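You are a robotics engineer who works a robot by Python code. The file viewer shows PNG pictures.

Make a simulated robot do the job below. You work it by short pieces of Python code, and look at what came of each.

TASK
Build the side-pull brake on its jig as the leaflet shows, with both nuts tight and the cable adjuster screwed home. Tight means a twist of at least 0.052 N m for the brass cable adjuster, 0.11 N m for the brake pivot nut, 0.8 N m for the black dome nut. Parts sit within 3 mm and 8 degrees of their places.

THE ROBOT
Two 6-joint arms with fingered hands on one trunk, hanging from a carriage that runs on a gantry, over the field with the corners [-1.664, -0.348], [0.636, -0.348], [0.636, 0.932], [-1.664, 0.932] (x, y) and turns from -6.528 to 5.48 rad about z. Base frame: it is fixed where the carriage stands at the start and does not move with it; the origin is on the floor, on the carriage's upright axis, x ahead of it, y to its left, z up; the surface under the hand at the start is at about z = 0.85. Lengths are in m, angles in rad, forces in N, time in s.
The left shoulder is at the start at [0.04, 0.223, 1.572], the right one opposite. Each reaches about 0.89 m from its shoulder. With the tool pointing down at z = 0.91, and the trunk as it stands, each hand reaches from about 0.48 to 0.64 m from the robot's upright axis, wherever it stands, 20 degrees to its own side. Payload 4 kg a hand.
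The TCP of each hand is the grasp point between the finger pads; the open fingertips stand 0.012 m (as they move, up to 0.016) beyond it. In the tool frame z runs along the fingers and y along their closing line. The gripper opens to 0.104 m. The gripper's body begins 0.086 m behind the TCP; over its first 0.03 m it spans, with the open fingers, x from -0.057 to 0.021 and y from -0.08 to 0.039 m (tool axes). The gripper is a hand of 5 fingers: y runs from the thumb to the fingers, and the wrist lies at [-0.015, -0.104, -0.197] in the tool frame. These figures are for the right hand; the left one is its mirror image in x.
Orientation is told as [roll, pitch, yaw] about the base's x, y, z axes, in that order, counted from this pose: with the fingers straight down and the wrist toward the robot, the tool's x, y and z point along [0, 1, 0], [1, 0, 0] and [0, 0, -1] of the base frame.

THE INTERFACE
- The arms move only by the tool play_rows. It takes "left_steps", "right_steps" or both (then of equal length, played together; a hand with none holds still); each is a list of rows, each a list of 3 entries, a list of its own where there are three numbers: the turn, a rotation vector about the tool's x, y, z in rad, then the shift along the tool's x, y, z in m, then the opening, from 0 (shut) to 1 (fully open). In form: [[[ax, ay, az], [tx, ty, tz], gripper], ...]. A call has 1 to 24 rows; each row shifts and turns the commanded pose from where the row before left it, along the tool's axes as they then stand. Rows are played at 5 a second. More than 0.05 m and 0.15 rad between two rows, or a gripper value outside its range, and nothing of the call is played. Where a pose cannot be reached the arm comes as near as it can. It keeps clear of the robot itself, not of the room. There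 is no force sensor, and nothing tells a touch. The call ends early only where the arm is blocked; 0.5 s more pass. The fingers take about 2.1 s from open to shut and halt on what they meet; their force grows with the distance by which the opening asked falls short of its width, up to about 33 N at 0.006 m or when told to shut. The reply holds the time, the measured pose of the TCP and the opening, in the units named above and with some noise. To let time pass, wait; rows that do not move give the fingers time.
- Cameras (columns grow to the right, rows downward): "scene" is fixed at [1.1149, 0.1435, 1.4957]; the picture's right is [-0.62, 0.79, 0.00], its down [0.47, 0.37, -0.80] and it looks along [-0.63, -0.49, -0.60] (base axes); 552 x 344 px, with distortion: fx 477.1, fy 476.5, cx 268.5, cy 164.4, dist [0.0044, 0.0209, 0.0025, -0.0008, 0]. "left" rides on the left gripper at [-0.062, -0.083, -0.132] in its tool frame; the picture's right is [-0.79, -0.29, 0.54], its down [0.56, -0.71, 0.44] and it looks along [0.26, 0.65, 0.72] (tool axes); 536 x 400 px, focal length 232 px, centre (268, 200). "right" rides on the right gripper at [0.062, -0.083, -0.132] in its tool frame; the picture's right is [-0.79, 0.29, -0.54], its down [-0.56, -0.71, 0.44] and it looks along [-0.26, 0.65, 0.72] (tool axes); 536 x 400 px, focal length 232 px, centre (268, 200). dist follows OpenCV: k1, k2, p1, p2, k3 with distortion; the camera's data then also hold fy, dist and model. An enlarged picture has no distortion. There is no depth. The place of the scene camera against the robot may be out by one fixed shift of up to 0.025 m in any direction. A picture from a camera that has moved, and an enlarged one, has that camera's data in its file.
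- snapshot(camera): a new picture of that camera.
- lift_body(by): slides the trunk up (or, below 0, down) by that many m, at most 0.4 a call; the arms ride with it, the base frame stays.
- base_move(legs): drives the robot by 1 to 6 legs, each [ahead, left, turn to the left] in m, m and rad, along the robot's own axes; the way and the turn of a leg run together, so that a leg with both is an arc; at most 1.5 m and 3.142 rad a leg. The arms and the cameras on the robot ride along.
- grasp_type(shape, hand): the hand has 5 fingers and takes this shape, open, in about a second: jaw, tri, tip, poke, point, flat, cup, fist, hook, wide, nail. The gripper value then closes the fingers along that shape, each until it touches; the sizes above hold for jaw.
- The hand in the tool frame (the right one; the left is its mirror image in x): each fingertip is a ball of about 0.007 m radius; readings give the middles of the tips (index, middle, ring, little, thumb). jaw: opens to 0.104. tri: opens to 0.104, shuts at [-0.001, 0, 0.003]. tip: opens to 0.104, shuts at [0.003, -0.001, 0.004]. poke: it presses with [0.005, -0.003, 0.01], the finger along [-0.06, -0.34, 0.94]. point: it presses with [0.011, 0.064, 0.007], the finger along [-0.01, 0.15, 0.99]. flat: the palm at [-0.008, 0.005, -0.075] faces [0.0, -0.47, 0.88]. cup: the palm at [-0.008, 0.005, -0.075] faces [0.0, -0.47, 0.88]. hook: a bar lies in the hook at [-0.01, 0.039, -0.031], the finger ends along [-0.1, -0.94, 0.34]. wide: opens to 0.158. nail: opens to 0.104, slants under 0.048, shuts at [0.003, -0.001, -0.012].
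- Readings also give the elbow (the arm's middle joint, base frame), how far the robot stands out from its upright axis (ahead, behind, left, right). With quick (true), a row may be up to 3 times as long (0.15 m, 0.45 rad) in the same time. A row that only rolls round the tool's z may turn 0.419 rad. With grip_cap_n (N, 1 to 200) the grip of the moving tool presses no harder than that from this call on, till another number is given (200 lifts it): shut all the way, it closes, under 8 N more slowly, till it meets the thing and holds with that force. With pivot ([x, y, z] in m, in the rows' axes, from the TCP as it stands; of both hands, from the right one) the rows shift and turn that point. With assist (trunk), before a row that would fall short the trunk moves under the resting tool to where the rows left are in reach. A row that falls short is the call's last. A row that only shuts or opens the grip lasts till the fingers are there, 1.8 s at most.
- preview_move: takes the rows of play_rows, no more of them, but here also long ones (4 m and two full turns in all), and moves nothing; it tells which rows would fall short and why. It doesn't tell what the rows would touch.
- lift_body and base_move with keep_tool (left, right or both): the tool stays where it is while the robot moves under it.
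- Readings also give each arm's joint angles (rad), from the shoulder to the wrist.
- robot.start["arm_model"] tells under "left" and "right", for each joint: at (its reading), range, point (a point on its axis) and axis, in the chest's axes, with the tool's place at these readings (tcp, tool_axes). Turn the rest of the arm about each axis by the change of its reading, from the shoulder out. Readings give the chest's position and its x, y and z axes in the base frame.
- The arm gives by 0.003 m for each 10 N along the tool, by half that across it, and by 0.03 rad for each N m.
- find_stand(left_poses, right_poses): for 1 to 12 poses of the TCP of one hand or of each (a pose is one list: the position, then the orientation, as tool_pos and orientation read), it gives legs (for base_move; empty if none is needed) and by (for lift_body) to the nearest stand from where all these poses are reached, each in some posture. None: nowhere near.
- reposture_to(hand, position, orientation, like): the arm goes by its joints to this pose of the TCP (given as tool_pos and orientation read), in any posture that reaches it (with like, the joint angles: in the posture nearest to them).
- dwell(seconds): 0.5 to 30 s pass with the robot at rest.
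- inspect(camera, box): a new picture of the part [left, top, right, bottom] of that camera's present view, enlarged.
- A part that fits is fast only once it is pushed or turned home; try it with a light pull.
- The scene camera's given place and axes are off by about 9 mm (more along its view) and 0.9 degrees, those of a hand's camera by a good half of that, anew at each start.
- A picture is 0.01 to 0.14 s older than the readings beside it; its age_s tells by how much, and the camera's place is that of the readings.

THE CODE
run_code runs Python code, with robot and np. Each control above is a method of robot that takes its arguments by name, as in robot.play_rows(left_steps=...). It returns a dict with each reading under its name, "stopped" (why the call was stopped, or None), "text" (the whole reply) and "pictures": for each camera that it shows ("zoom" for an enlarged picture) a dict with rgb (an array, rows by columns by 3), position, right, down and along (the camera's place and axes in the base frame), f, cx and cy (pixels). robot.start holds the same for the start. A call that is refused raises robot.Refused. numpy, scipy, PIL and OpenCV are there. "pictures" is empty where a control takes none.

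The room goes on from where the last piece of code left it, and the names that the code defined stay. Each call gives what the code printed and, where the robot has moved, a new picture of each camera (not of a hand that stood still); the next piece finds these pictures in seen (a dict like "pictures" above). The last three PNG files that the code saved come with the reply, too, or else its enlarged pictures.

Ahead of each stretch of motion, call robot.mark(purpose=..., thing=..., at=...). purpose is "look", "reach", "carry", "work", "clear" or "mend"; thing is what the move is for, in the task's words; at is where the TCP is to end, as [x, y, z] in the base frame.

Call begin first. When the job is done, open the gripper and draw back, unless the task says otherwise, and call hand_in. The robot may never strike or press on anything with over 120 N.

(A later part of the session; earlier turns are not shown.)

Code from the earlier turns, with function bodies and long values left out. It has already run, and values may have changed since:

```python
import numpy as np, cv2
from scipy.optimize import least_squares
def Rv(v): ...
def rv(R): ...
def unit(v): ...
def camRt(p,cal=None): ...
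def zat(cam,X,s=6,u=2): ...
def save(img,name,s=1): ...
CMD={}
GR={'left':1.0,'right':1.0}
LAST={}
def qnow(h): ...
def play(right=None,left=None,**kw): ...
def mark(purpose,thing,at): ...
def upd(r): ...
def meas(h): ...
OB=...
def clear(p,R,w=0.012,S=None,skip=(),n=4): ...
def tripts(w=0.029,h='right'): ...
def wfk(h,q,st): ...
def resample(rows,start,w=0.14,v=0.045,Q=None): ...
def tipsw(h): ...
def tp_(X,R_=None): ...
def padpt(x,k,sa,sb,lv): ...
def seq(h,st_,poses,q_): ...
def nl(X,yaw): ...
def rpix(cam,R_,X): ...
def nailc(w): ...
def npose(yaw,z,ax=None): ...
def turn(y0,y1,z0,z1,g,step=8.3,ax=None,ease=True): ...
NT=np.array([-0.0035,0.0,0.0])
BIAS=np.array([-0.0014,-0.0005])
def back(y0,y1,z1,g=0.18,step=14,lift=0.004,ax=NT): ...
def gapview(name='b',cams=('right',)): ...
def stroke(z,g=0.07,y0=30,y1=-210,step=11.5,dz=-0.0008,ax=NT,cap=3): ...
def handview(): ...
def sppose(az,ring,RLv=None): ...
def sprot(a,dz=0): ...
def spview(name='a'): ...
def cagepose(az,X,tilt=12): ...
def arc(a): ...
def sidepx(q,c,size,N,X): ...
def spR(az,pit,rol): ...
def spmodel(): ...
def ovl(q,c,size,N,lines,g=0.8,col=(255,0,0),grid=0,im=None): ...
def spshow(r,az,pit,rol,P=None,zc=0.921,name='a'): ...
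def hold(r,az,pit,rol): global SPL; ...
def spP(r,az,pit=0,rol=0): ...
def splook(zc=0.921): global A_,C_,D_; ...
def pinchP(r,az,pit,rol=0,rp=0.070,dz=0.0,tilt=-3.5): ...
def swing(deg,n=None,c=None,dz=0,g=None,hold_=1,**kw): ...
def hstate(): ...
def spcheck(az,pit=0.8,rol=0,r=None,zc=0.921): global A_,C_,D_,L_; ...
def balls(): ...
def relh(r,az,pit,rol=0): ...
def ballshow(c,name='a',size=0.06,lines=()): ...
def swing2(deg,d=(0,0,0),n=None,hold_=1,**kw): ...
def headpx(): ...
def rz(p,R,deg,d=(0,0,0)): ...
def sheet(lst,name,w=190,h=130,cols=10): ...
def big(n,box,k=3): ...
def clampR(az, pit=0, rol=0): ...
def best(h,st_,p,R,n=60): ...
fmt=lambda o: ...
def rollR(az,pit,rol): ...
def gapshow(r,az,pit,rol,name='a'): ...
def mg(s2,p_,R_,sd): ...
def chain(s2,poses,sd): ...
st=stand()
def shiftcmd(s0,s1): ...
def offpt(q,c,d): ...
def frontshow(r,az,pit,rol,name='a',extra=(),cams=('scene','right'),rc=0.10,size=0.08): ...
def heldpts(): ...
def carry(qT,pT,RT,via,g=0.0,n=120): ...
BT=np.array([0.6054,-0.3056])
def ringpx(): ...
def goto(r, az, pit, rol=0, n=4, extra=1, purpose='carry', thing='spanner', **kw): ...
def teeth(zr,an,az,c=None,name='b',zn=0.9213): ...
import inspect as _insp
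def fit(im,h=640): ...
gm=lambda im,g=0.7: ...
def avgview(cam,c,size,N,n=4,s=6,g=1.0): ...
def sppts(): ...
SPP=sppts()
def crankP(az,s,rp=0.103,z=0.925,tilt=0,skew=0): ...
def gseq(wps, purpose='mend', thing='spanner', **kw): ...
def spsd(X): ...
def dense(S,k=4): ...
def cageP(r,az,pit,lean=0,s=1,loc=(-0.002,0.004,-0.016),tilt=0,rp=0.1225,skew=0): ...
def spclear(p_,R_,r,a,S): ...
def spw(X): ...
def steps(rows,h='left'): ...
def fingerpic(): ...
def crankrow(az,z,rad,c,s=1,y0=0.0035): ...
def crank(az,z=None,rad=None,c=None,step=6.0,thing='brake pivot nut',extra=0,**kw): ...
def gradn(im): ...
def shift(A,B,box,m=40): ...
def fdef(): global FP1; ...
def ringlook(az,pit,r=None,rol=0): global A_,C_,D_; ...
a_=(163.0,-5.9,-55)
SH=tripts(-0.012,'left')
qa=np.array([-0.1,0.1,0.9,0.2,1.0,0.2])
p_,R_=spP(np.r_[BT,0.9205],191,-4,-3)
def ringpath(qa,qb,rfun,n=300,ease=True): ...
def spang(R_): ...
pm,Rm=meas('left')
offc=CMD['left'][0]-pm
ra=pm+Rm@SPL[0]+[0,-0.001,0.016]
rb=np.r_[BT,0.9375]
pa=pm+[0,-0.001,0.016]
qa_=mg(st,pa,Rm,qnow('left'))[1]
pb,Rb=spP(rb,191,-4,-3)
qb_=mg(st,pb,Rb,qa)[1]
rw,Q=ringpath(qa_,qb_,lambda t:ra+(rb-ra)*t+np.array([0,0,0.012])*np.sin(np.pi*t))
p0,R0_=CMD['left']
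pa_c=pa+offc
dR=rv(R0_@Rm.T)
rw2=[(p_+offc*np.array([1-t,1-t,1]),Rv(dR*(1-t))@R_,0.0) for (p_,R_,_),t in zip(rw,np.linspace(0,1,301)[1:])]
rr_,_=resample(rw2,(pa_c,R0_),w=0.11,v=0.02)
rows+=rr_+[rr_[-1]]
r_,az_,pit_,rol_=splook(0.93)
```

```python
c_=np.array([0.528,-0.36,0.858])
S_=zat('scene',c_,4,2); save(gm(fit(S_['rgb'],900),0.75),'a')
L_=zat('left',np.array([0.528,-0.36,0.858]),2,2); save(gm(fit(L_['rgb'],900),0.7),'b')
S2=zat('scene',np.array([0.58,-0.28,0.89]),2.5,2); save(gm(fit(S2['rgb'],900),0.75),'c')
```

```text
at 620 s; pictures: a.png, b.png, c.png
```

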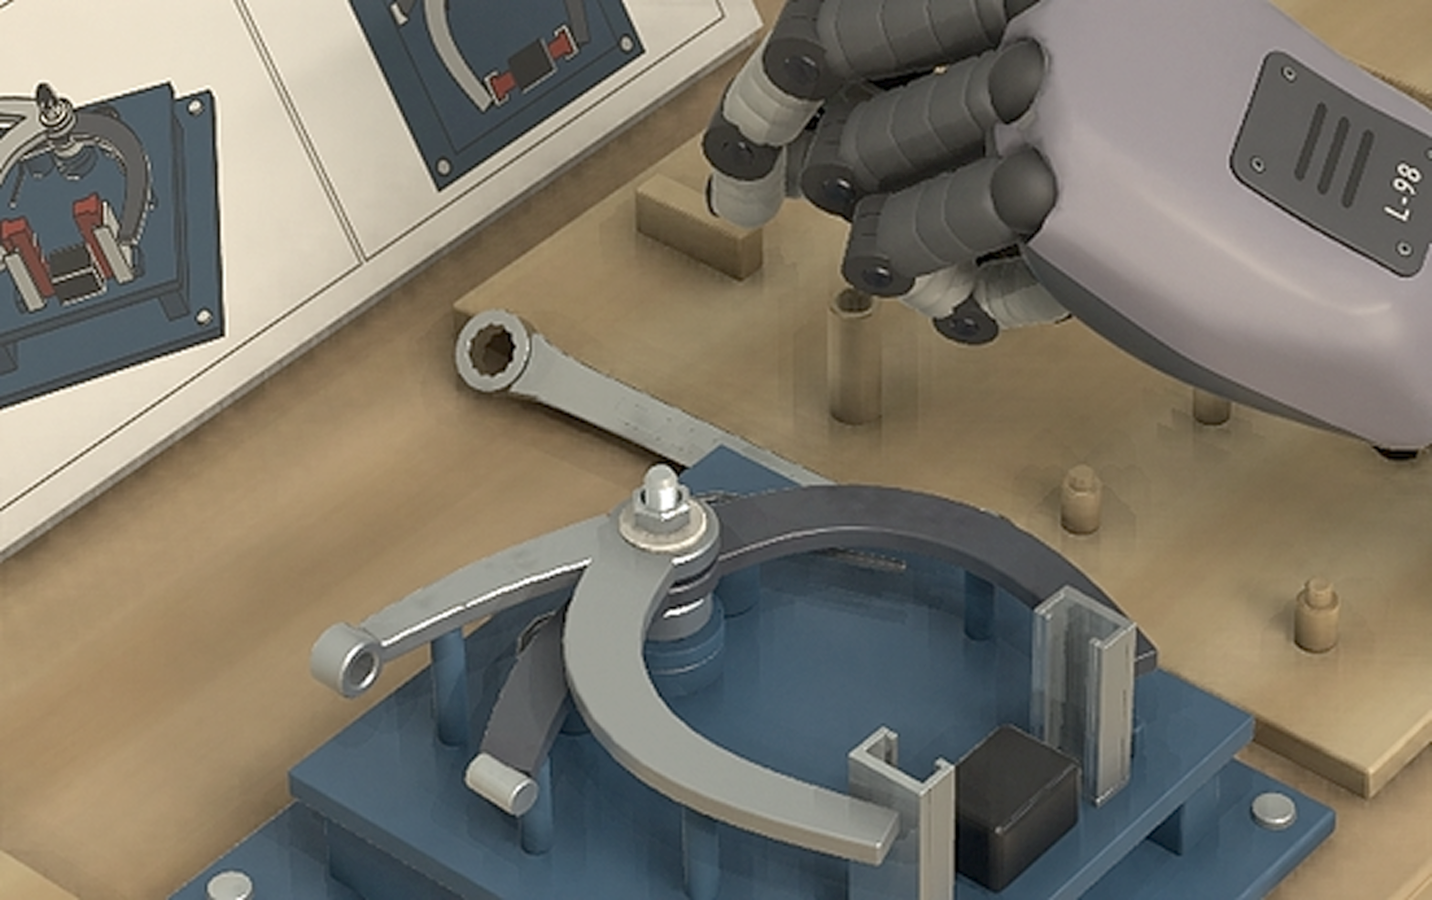

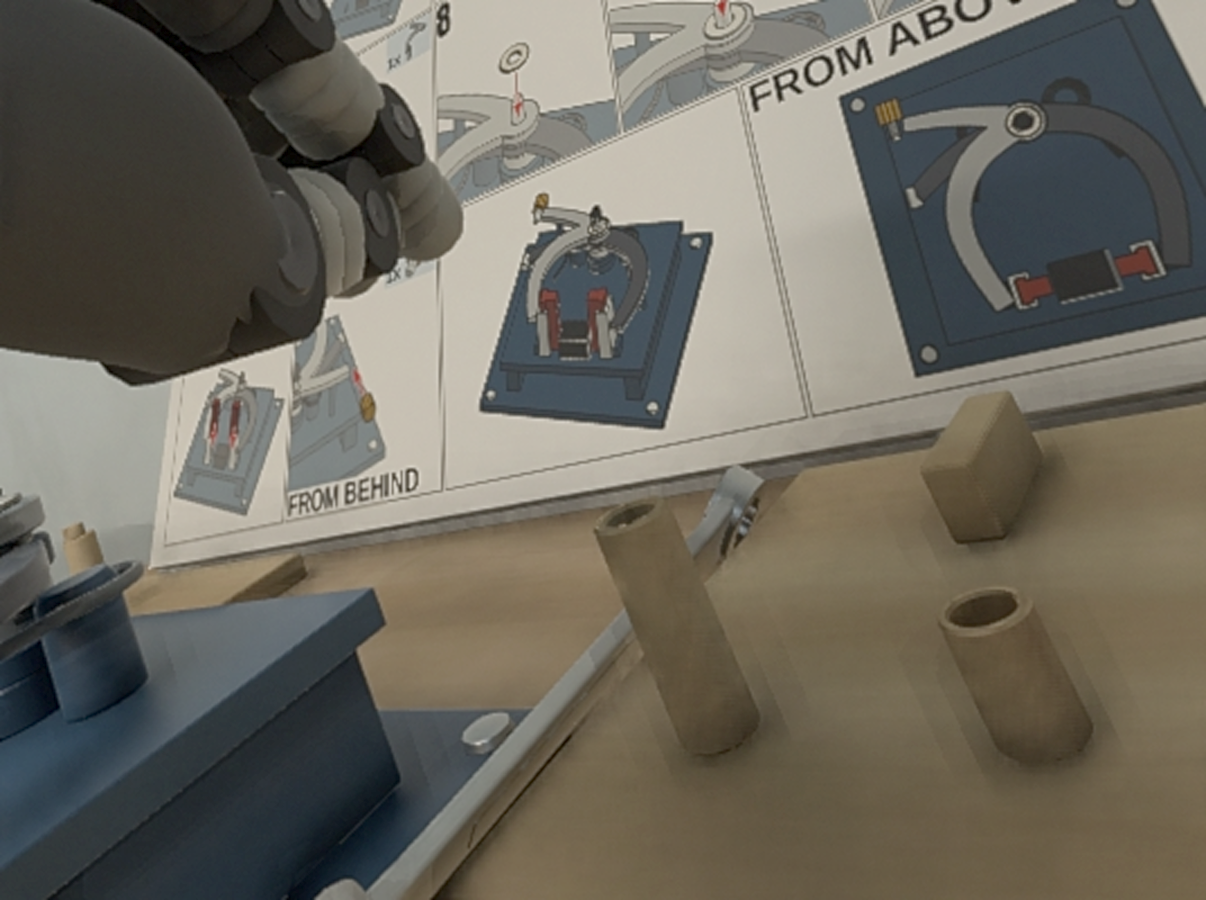

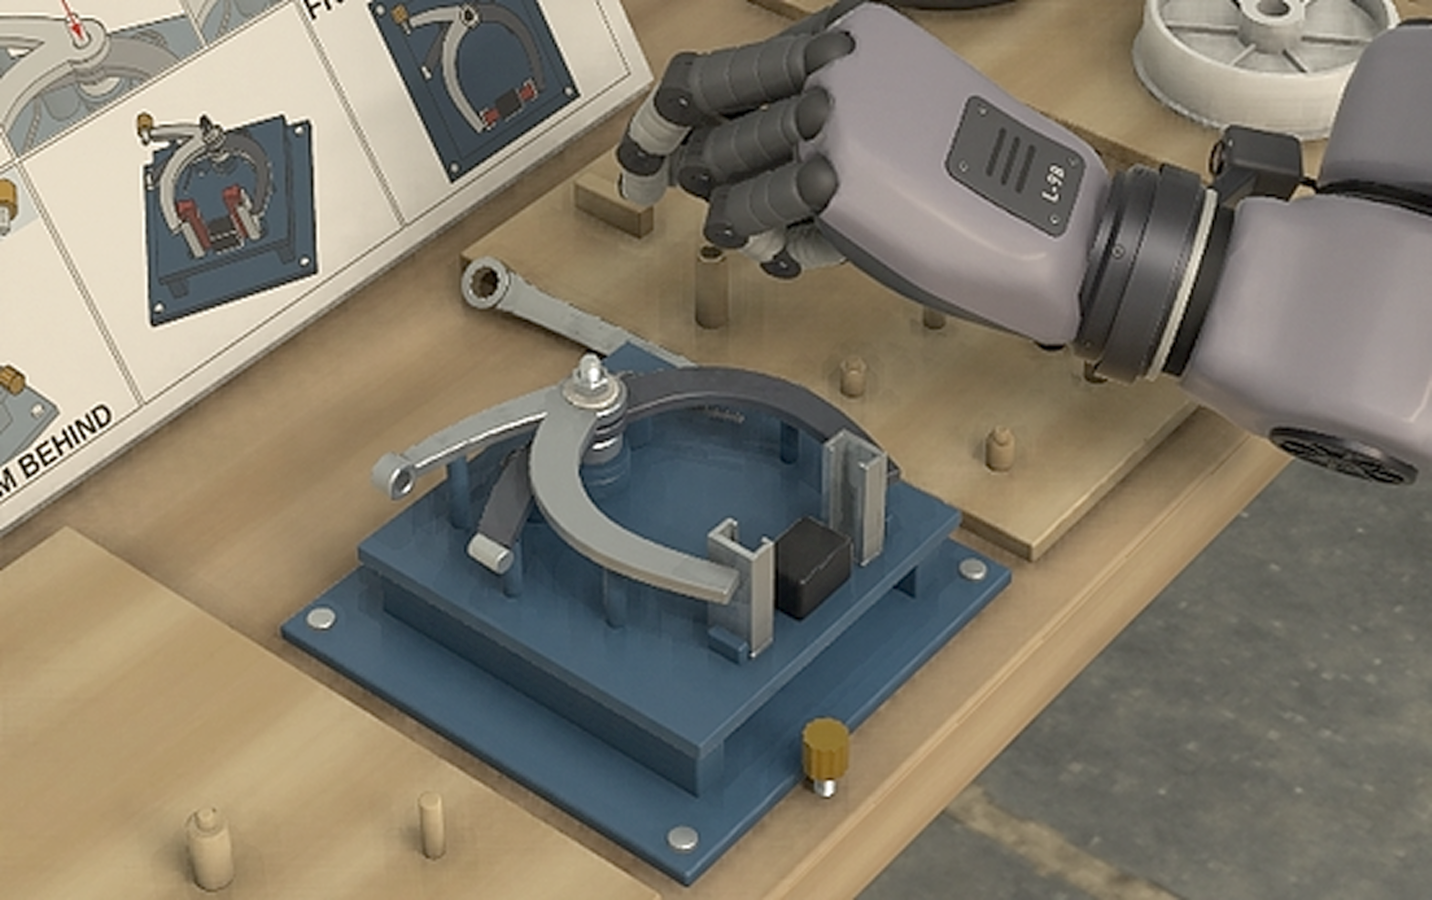

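```python
q_=zat('left',np.r_[BT,0.919],6,2); print(camRt(q_)[1].round(4))
save(avgview('left',np.r_[BT,0.919],0.03,1100,n=5),'a')
gr=np.array([0.5290,-0.4245,0.8590]); ga=(90,-0.8,-55)
gapshow(gr,*ga,name='b')
```

```text
[ 0.404  -0.2281  0.9265]
at 620 s; pictures: a.png, b.png
```

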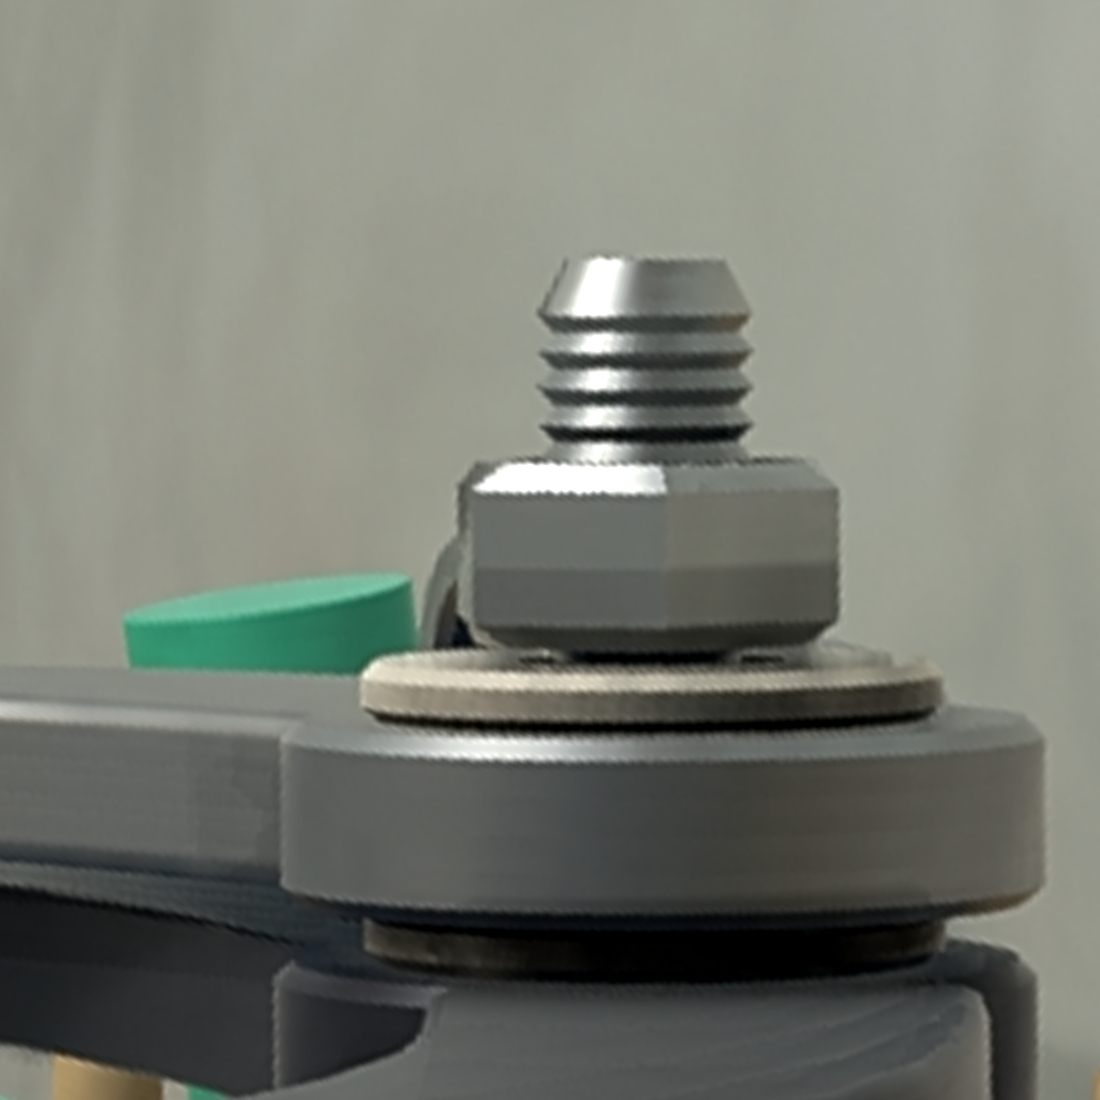

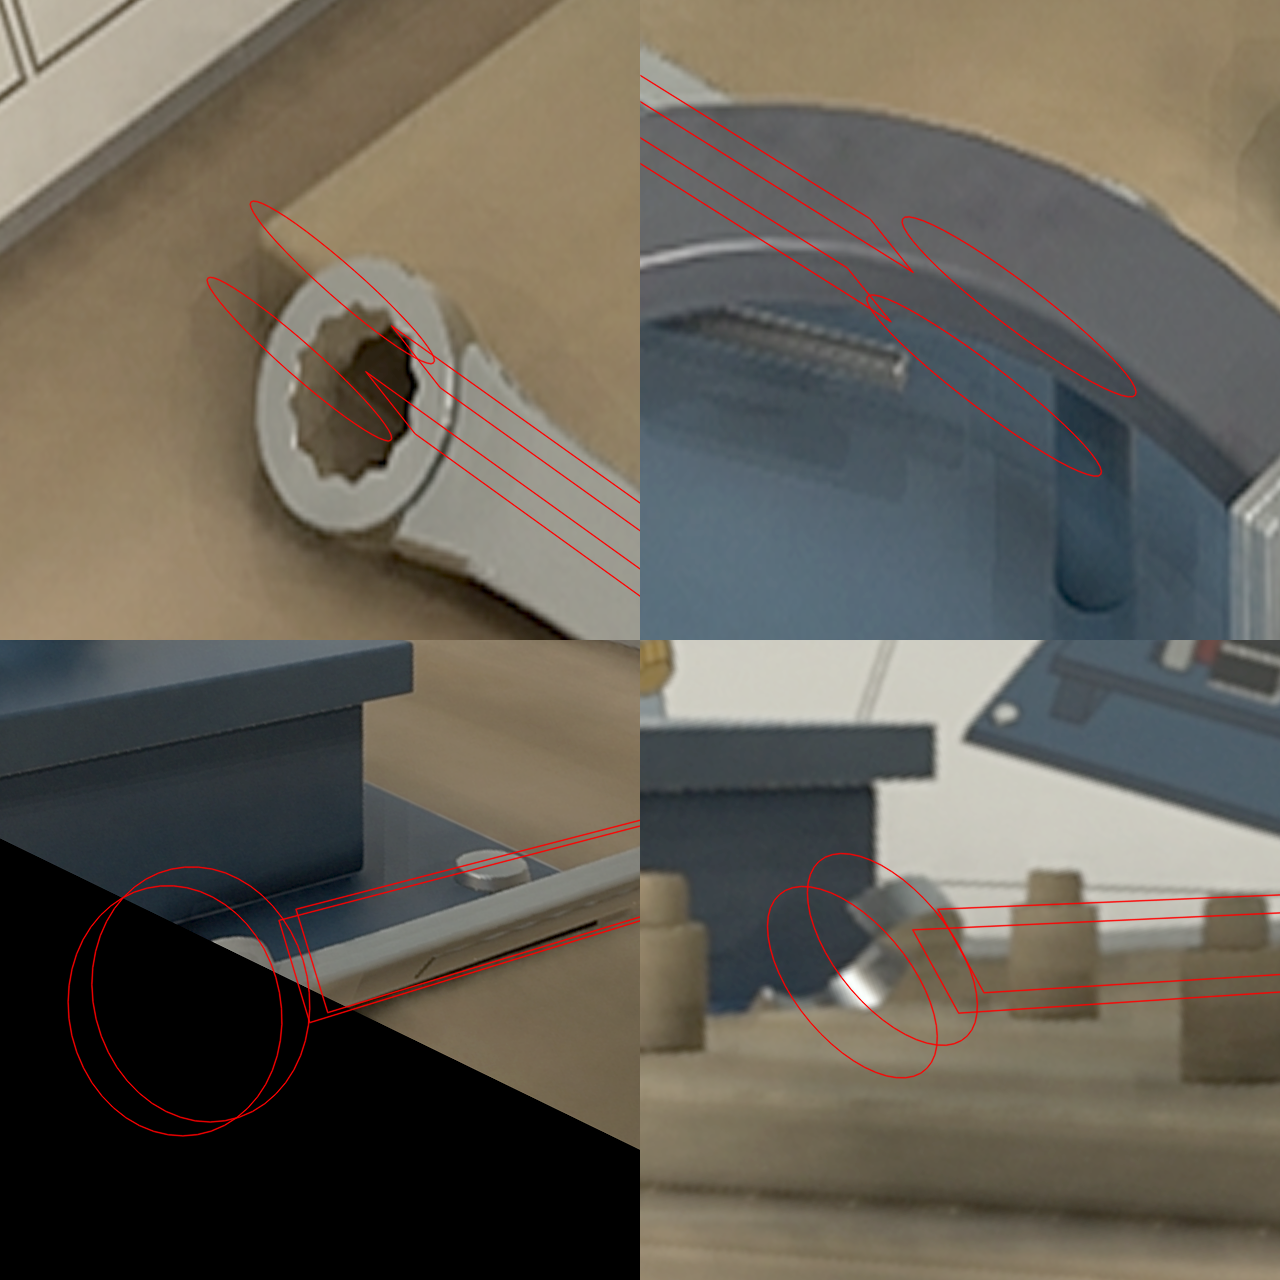

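```python
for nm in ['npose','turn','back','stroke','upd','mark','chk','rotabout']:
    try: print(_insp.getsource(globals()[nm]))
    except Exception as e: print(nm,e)
print(NT,BIAS, globals().get('NL'))
gr=np.array([0.5285,-0.4195,0.8585]); ga=(90,-0.8,55)
gapshow(gr,*ga,name='b')
```

```text
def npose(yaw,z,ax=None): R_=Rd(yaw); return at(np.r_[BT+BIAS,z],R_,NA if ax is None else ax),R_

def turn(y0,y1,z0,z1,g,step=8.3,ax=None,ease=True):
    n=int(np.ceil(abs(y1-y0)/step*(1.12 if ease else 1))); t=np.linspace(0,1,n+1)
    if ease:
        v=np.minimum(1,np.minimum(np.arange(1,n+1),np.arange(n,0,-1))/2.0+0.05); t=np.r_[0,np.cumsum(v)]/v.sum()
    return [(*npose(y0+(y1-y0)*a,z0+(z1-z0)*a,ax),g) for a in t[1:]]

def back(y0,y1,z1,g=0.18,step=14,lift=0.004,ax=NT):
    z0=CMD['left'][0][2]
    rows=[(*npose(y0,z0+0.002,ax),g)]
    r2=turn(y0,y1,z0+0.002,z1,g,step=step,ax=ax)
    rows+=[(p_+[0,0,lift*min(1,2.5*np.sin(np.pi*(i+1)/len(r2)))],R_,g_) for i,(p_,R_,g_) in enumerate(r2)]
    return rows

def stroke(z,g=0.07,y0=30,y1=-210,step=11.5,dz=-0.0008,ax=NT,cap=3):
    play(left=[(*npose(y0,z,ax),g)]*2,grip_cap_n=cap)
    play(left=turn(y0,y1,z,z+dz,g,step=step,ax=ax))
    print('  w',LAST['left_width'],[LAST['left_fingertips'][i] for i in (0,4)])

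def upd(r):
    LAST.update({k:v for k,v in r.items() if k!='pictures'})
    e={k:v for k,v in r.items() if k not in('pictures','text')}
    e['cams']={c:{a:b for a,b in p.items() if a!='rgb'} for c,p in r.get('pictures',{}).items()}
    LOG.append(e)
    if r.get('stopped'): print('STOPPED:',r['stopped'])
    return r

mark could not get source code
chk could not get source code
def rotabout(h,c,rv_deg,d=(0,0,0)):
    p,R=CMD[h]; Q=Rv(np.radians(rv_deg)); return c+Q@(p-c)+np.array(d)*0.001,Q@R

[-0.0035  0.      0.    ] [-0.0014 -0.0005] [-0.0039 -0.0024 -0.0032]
at 620 s; pictures: b.png
```

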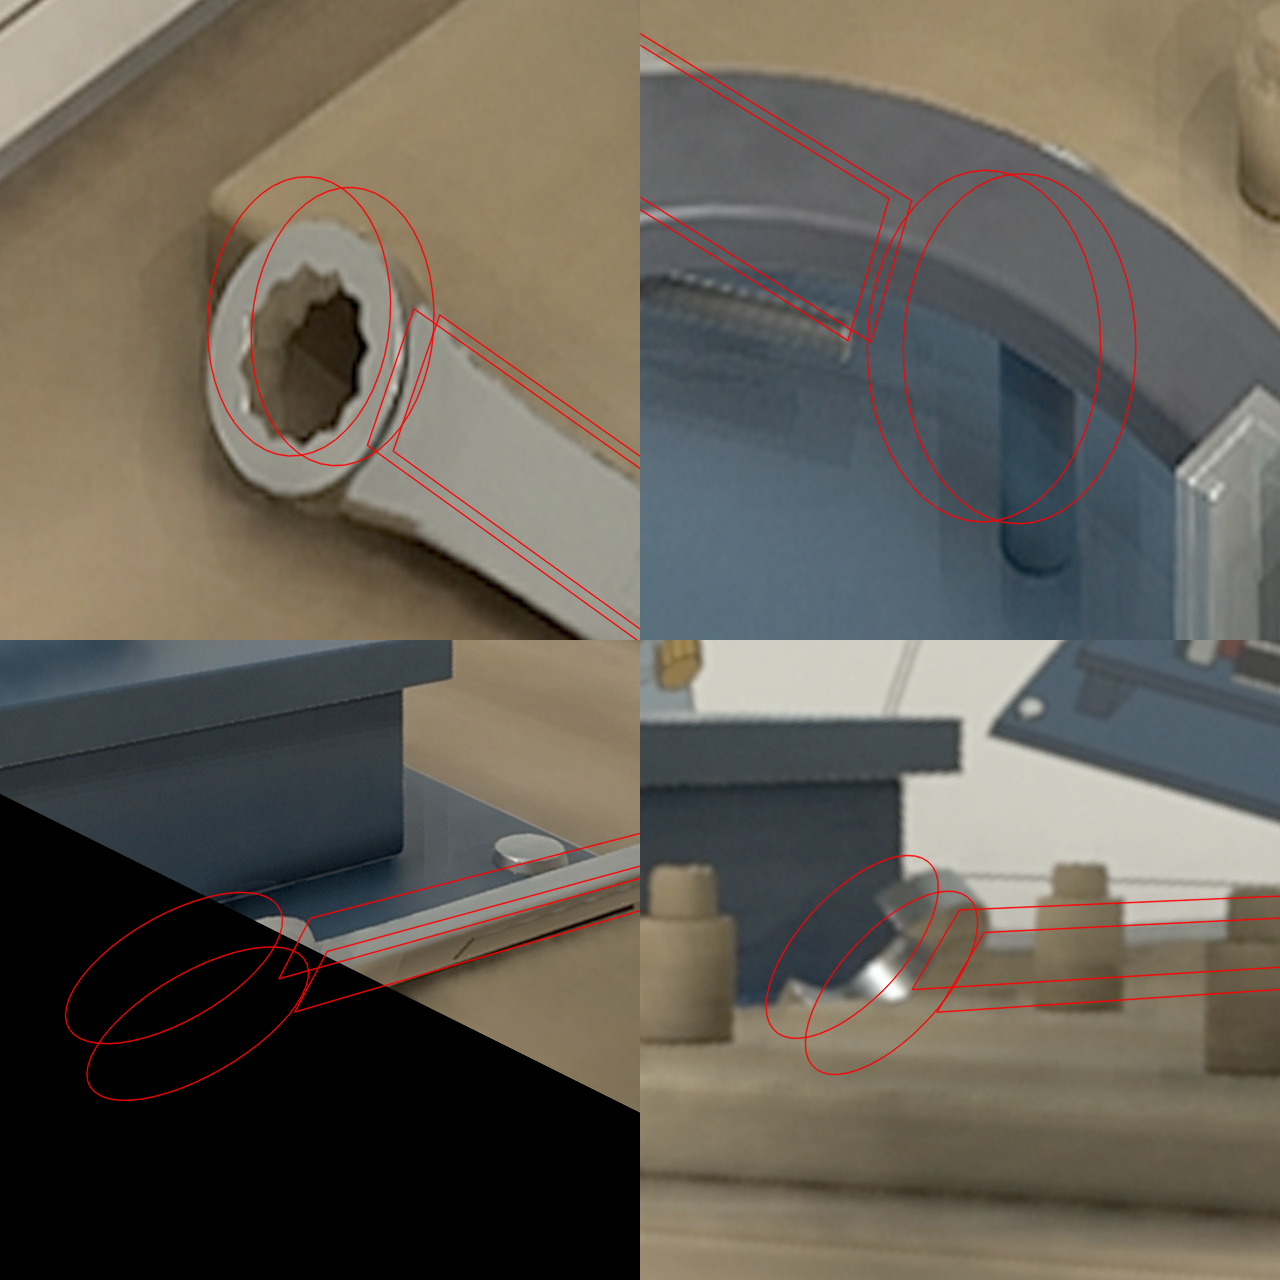

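```python
gr=np.array([0.5305,-0.4180,0.8580]); ga=(91.5,-0.5,50)
OB['spanner']=lambda X,r=gr.copy(),R=spR(*ga): spsd((X-r)@R)
pT,RT=npose(-95,0.957,NT); m,qT=mg(st,pT,RT,np.array([-0.2,0.3,1.6,0.2,-0.9,0.2])); print(m,qT.round(2))
rows,Q=carry(qT,pT,RT,[np.array([0.535,-0.345,0.975]),np.array([0.59,-0.315,0.985])],g=0.0,n=300)
print(len(rows),steps(rows),[clear(p_,R_,S=tripts(0,'left'),n=1)[0][:2] for p_,R_,g in rows])
mark('reach','brake pivot nut',pT); play(left=rows)
upd(robot.grasp_type(shape='tip',hand='left')); GR['left']=1.0; print(LAST['left_fingertips'],qnow('left').round(2))
```

```text
0.7391222708372753 [-0.24  0.6   1.77  0.4  -0.88  0.3 ]
13 (np.float64(0.010265826072126904), np.float64(0.12794496627098925)) [(37.4, 'darkarm'), (41.1, 'bolt'), (43.3, 'holderR'), (49.0, 'bolt'), (52.7, 'darkarm'), (51.2, 'bolt'), (47.5, 'bolt'), (42.3, 'bolt'), (36.9, 'bolt'), (32.0, 'bolt'), (27.8, 'bolt'), (23.9, 'bolt'), (19.3, 'bolt')]
left t=622.6 pos [ 0.608  -0.3058  0.9588] rpy [ -0.3   0.  -94.7] w 0.0 err mm [0.6 0.6 1.8] deg [0.02 0.25 0.32] q [-0.25  0.61  1.78  0.41 -0.87  0.31] zc 1.4734
[[-0.0099, 0.0482, 0.0057], [0.01, -0.0045, -0.0435], [0.0262, -0.0066, -0.0555], [0.0419, -0.0097, -0.0618], [0.0, -0.0538, 0.0032]] [-0.25  0.61  1.78  0.41 -0.87  0.31]
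at 624 s; pictures: scene, left
```

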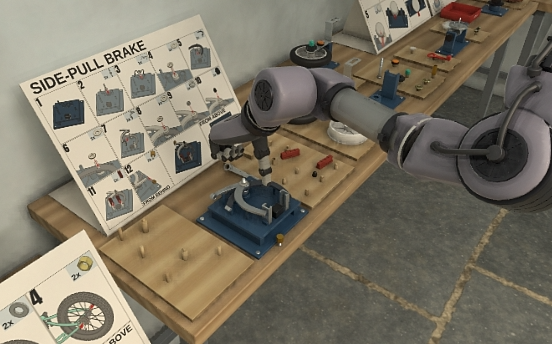

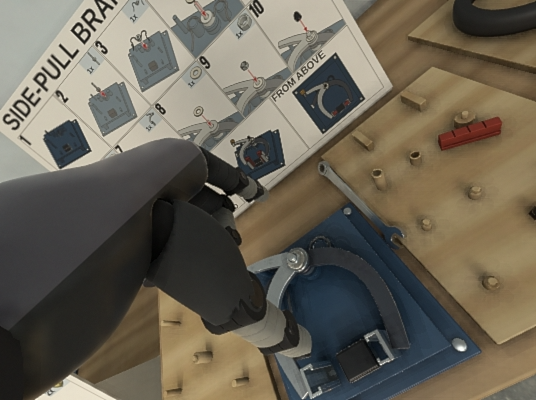

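```python
BIAS=np.array([-0.0010,-0.0015])
rows=[(*npose(-95,z,NT),g) for z,g in ((0.955,0.17),(0.952,0.17),(0.949,0.17),(0.946,0.17),(0.943,0.17),(0.940,0.17),(0.937,0.17),(0.934,0.17),(0.931,0.17),(0.928,0.17),(0.9255,0.17),(0.9255,0.17))]
mark('reach','brake pivot nut',rows[-1][0]); play(left=rows,grip_cap_n=12)
def tipshow(c,name='a',size=0.05,lines=()):
    T=tipsw('left')[[0,4]]; ims=[]
    for cam in ('scene','right','left'):
        q_=zat(cam,c,6 if cam!='left' else 4,2); o=camRt(q_)[1]; L=list(lines)
        for x,r_ in zip(T,(0.0068,0.0075)):
            d=unit(x-o); a=unit(np.cross(d,[0,0,1.])); b=np.cross(d,a); t=np.linspace(0,2*np.pi,40)[:,None]
            L.append(x+r_*(np.cos(t)*a+np.sin(t)*b))
        ims.append(ovl(q_,c,size,640,L if cam!='left' else [],g=0.7,grid=0.005 if cam=='right' else 0))
    save(np.hstack(ims),name); print('tips rel bolt',((T-np.r_[BT,0.922])*1000).round(1).tolist(),'tool',[LAST['left_fingertips'][i] for i in (0,4)],LAST['left_width'])
tipshow(np.r_[BT,0.922])
```

```text
left t=627.7 pos [ 0.6086 -0.3066  0.9269] rpy [ -0.3   0.  -94.6] w 0.0171 err mm [0.7 0.8 1.4] deg [0.06 0.28 0.35] q [-0.21  0.55  1.67  0.4  -0.81  0.24] zc 1.4733
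tips rel bolt [[-5.7, -14.6, 0.6], [4.8, 14.1, 1.8]] tool [[-0.0077, 0.0143, 0.0043], [0.0004, -0.0152, 0.0031]] 0.0171
at 628 s; pictures: scene, left, a.png
```

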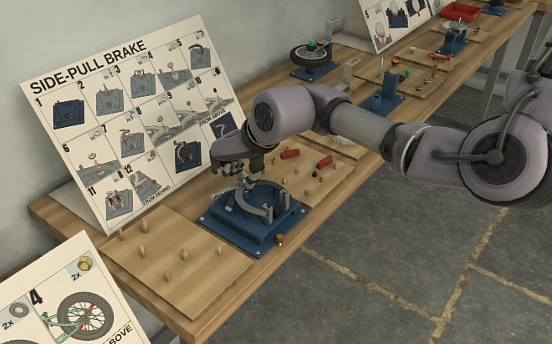

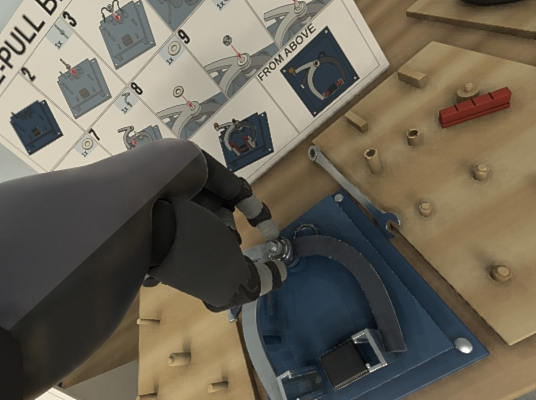

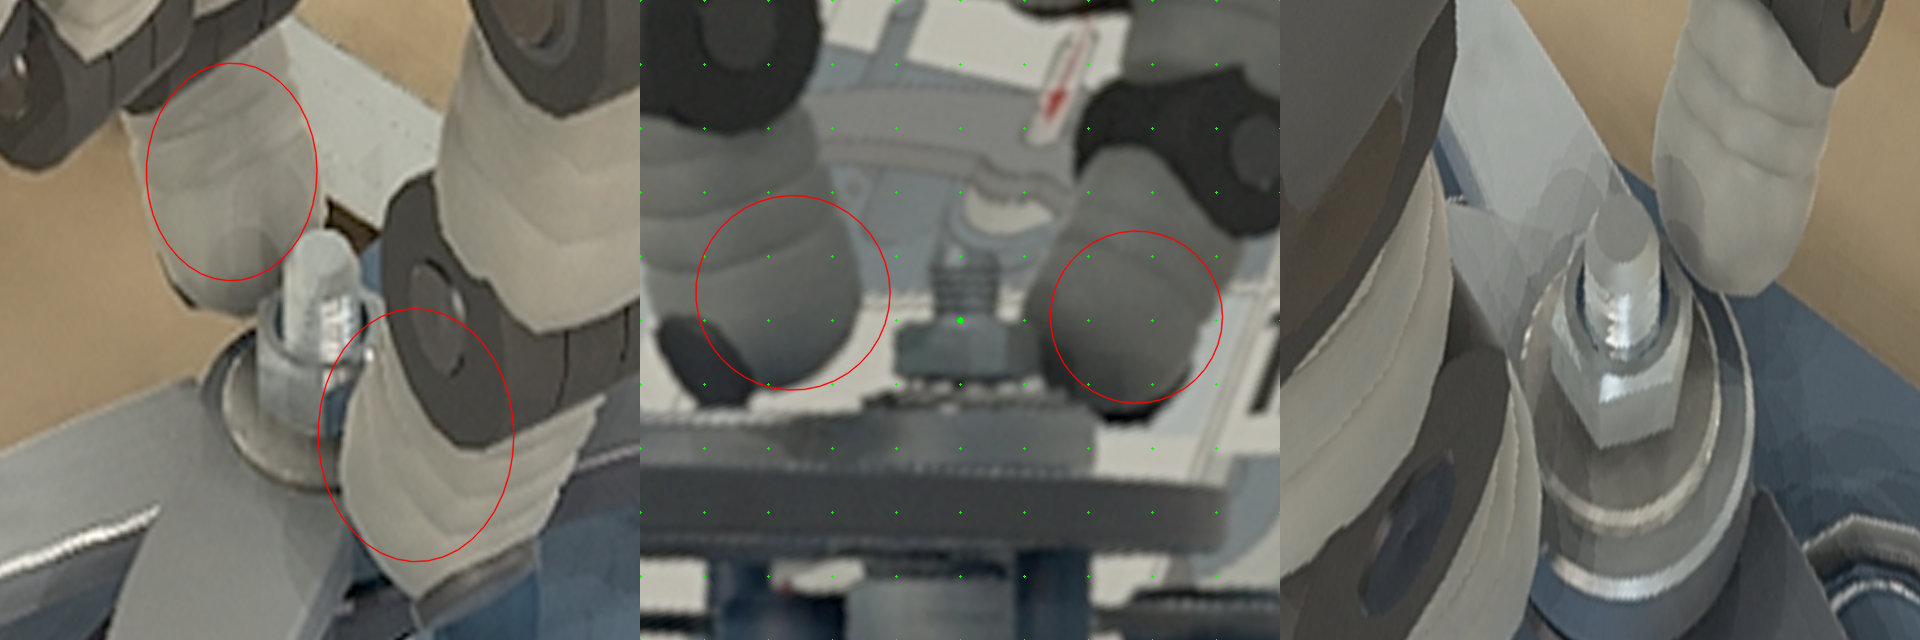

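```python
BIAS=np.array([-0.0018,-0.0030])
p_,R_=npose(-95,0.9255,NT); mark('work','brake pivot nut',p_)
play(left=[(p_,R_,0.17),(p_,R_,0.0),(p_,R_,0.0)])
tipshow(np.r_[BT,0.922])
```

```text
left t=629.1 pos [ 0.6079 -0.3077  0.9298] rpy [ -0.2  -0.1 -94.7] w 0.0035 err mm [0.8 1.2 4.3] deg [-0.07  0.24  0.27] q [-0.21  0.55  1.68  0.4  -0.82  0.24] zc 1.4734
tips rel bolt [[-3.7, -13.1, 4.5], [4.6, 6.8, 5.1]] tool [[-0.0053, 0.0115, 0.0034], [0.0014, -0.009, 0.0027]] 0.0035
at 629 s; pictures: scene, left, a.png
```

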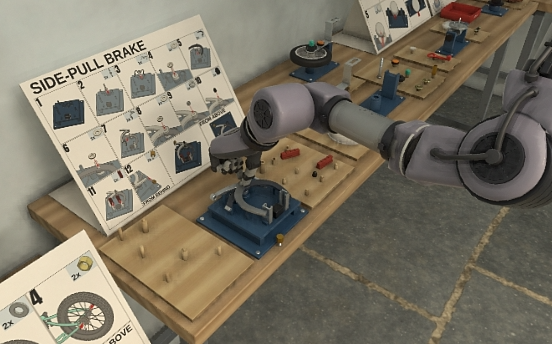

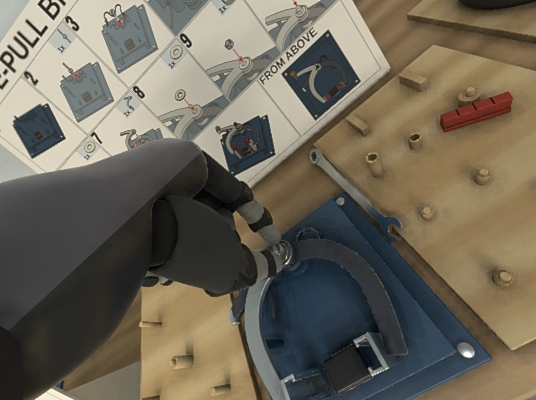

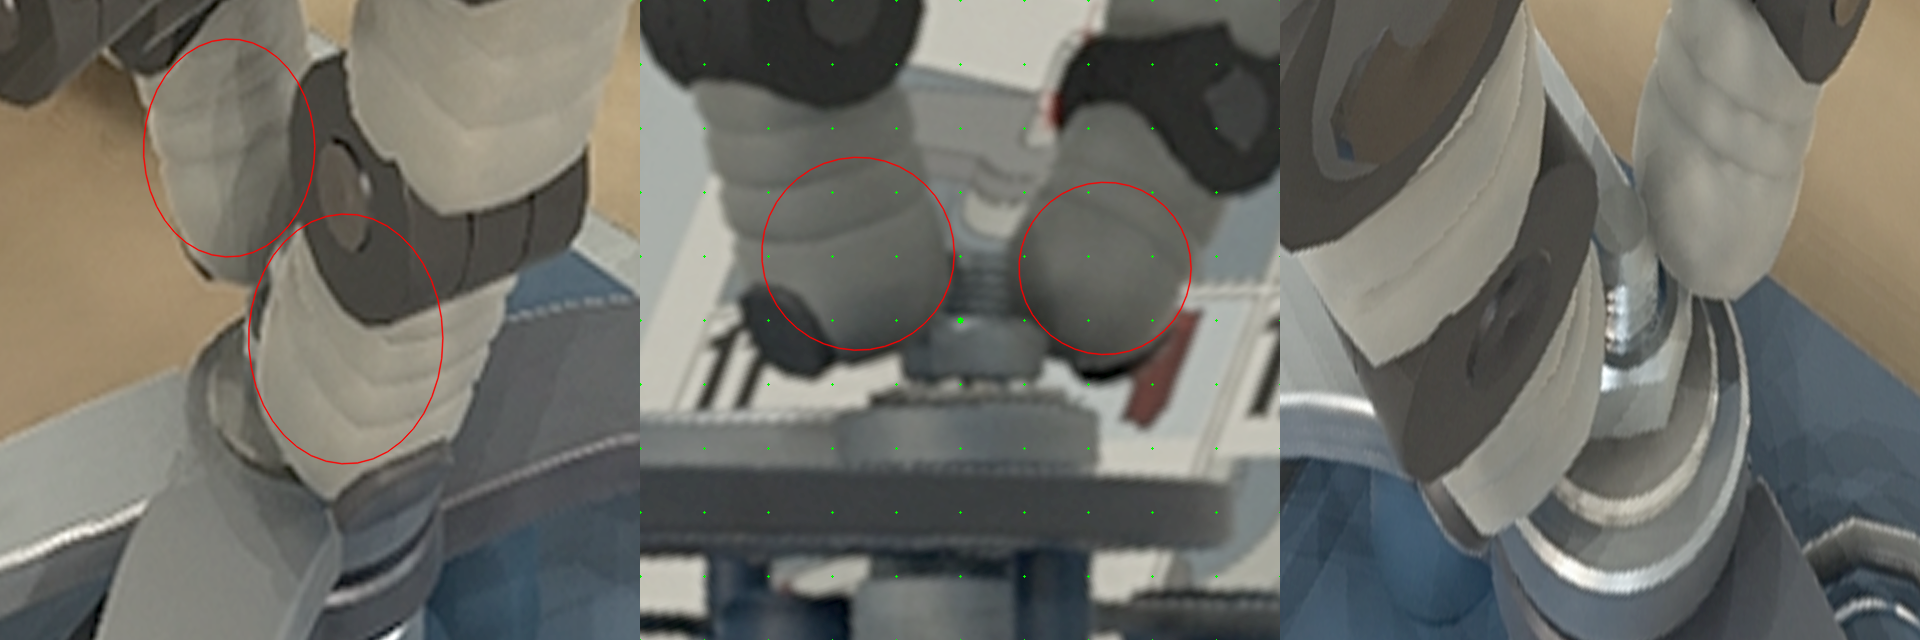

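```python
p_,R_=npose(-95,0.9255,NT); mark('work','brake pivot nut',p_)
play(left=[(p_,R_,0.16),(p_+[0,0,-0.0005],R_,0.16)],grip_cap_n=3)
tipshow(np.r_[BT,0.922],name='b')
p_,R_=npose(-95,0.9248,NT); play(left=[(p_,R_,0.05),(p_,R_,0.05)])
tipshow(np.r_[BT,0.922])
```

```text
left t=630.5 pos [ 0.6074 -0.3088  0.9257] rpy [ -0.3  -0.1 -94.7] w 0.0155 err mm [0.3 0.2 0.7] deg [-0.03  0.34  0.35] q [-0.21  0.54  1.67  0.4  -0.81  0.23] zc 1.4733
tips rel bolt [[-6.5, -17.6, -0.5], [2.7, 14.3, 1.4]] tool [[-0.0072, 0.0151, 0.0042], [-0.0007, -0.0175, 0.0023]] 0.0155
left t=631.6 pos [ 0.6072 -0.3085  0.9288] rpy [ -0.3  -0.2 -94.7] w 0.0073 err mm [0.1 0.4 4. ] deg [-0.17  0.31  0.3 ] q [-0.21  0.55  1.68  0.4  -0.82  0.24] zc 1.4734
tips rel bolt [[-5.2, -11.6, 3.1], [3.4, 7.6, 2.8]] tool [[-0.0062, 0.0093, 0.0038], [0.0008, -0.0106, 0.004]] 0.0073
at 632 s; pictures: scene, left, b.png, a.png
```

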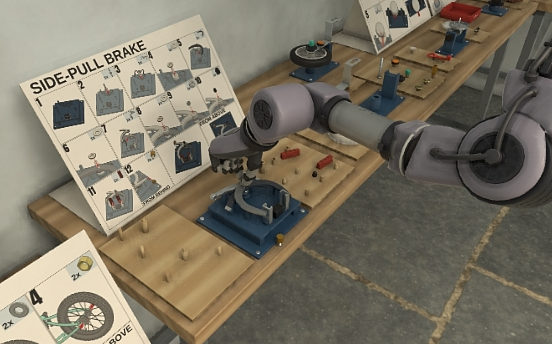

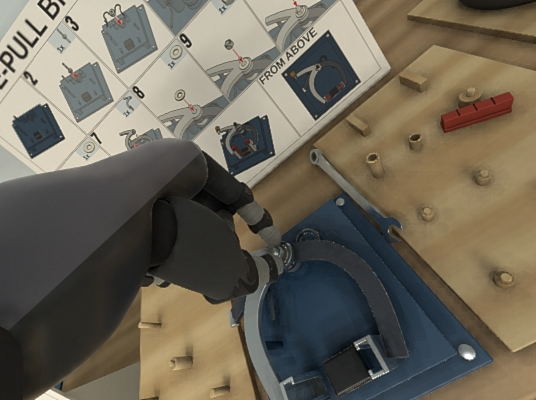

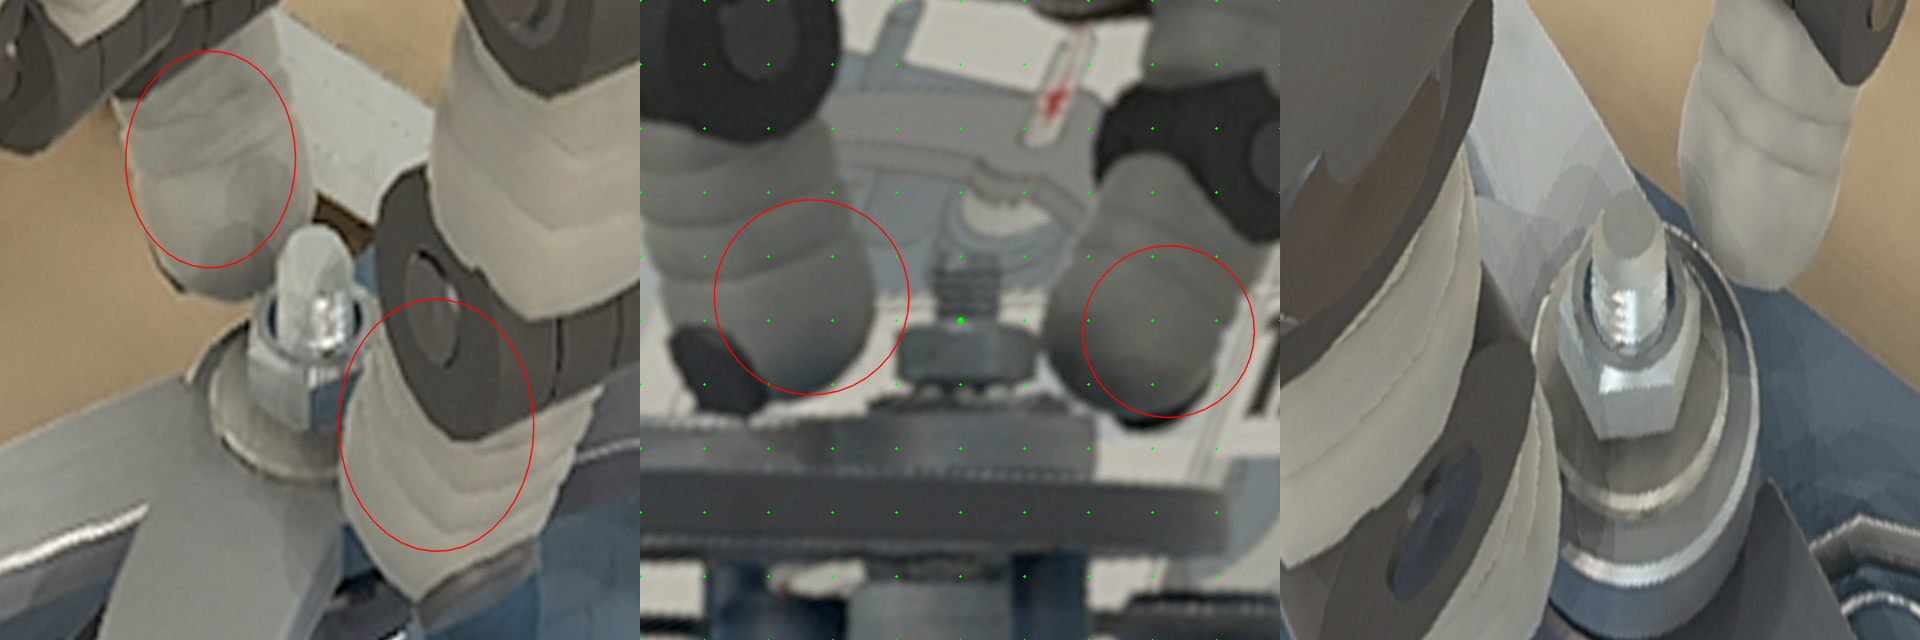

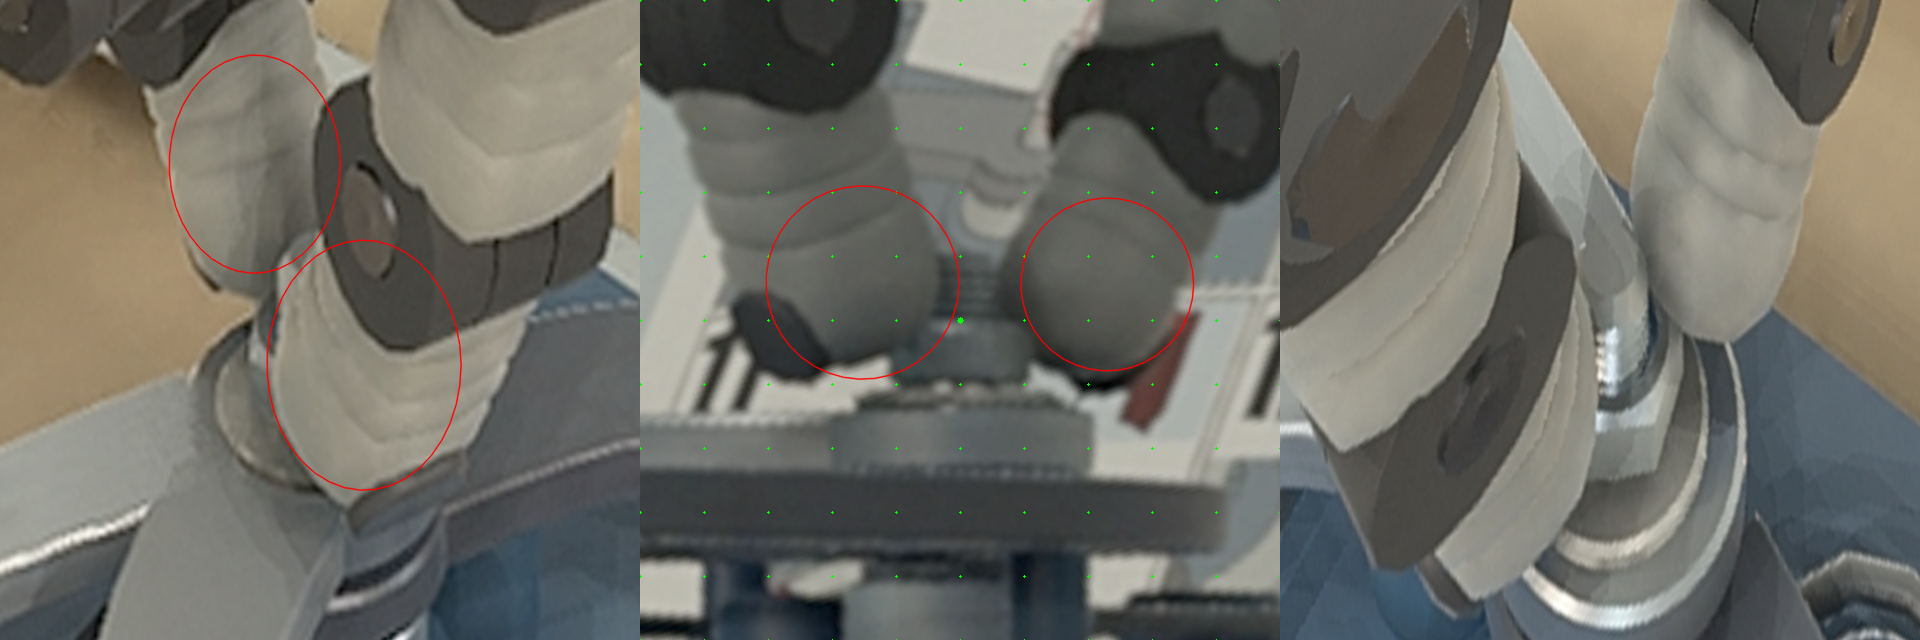

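```python
rows=[(*npose(-95,z,NT),0.05) for z in (0.9225,0.9208,0.9208)]
mark('work','brake pivot nut',rows[-1][0]); play(left=rows)
tipshow(np.r_[BT,0.922])
```

```text
left t=632.7 pos [ 0.6086 -0.3105  0.9282] rpy [ -0.2  -0.3 -94.8] w 0.0093 err mm [ 1.5 -1.6  7.4] deg [-0.28  0.21  0.2 ] q [-0.2   0.54  1.67  0.4  -0.81  0.23] zc 1.4734
tips rel bolt [[-4.1, -12.3, 2.4], [5.1, 5.5, 4.4]] tool [[-0.0066, 0.008, 0.0038], [0.0011, -0.0105, 0.0017]] 0.0093
at 633 s; pictures: scene, a.png
```

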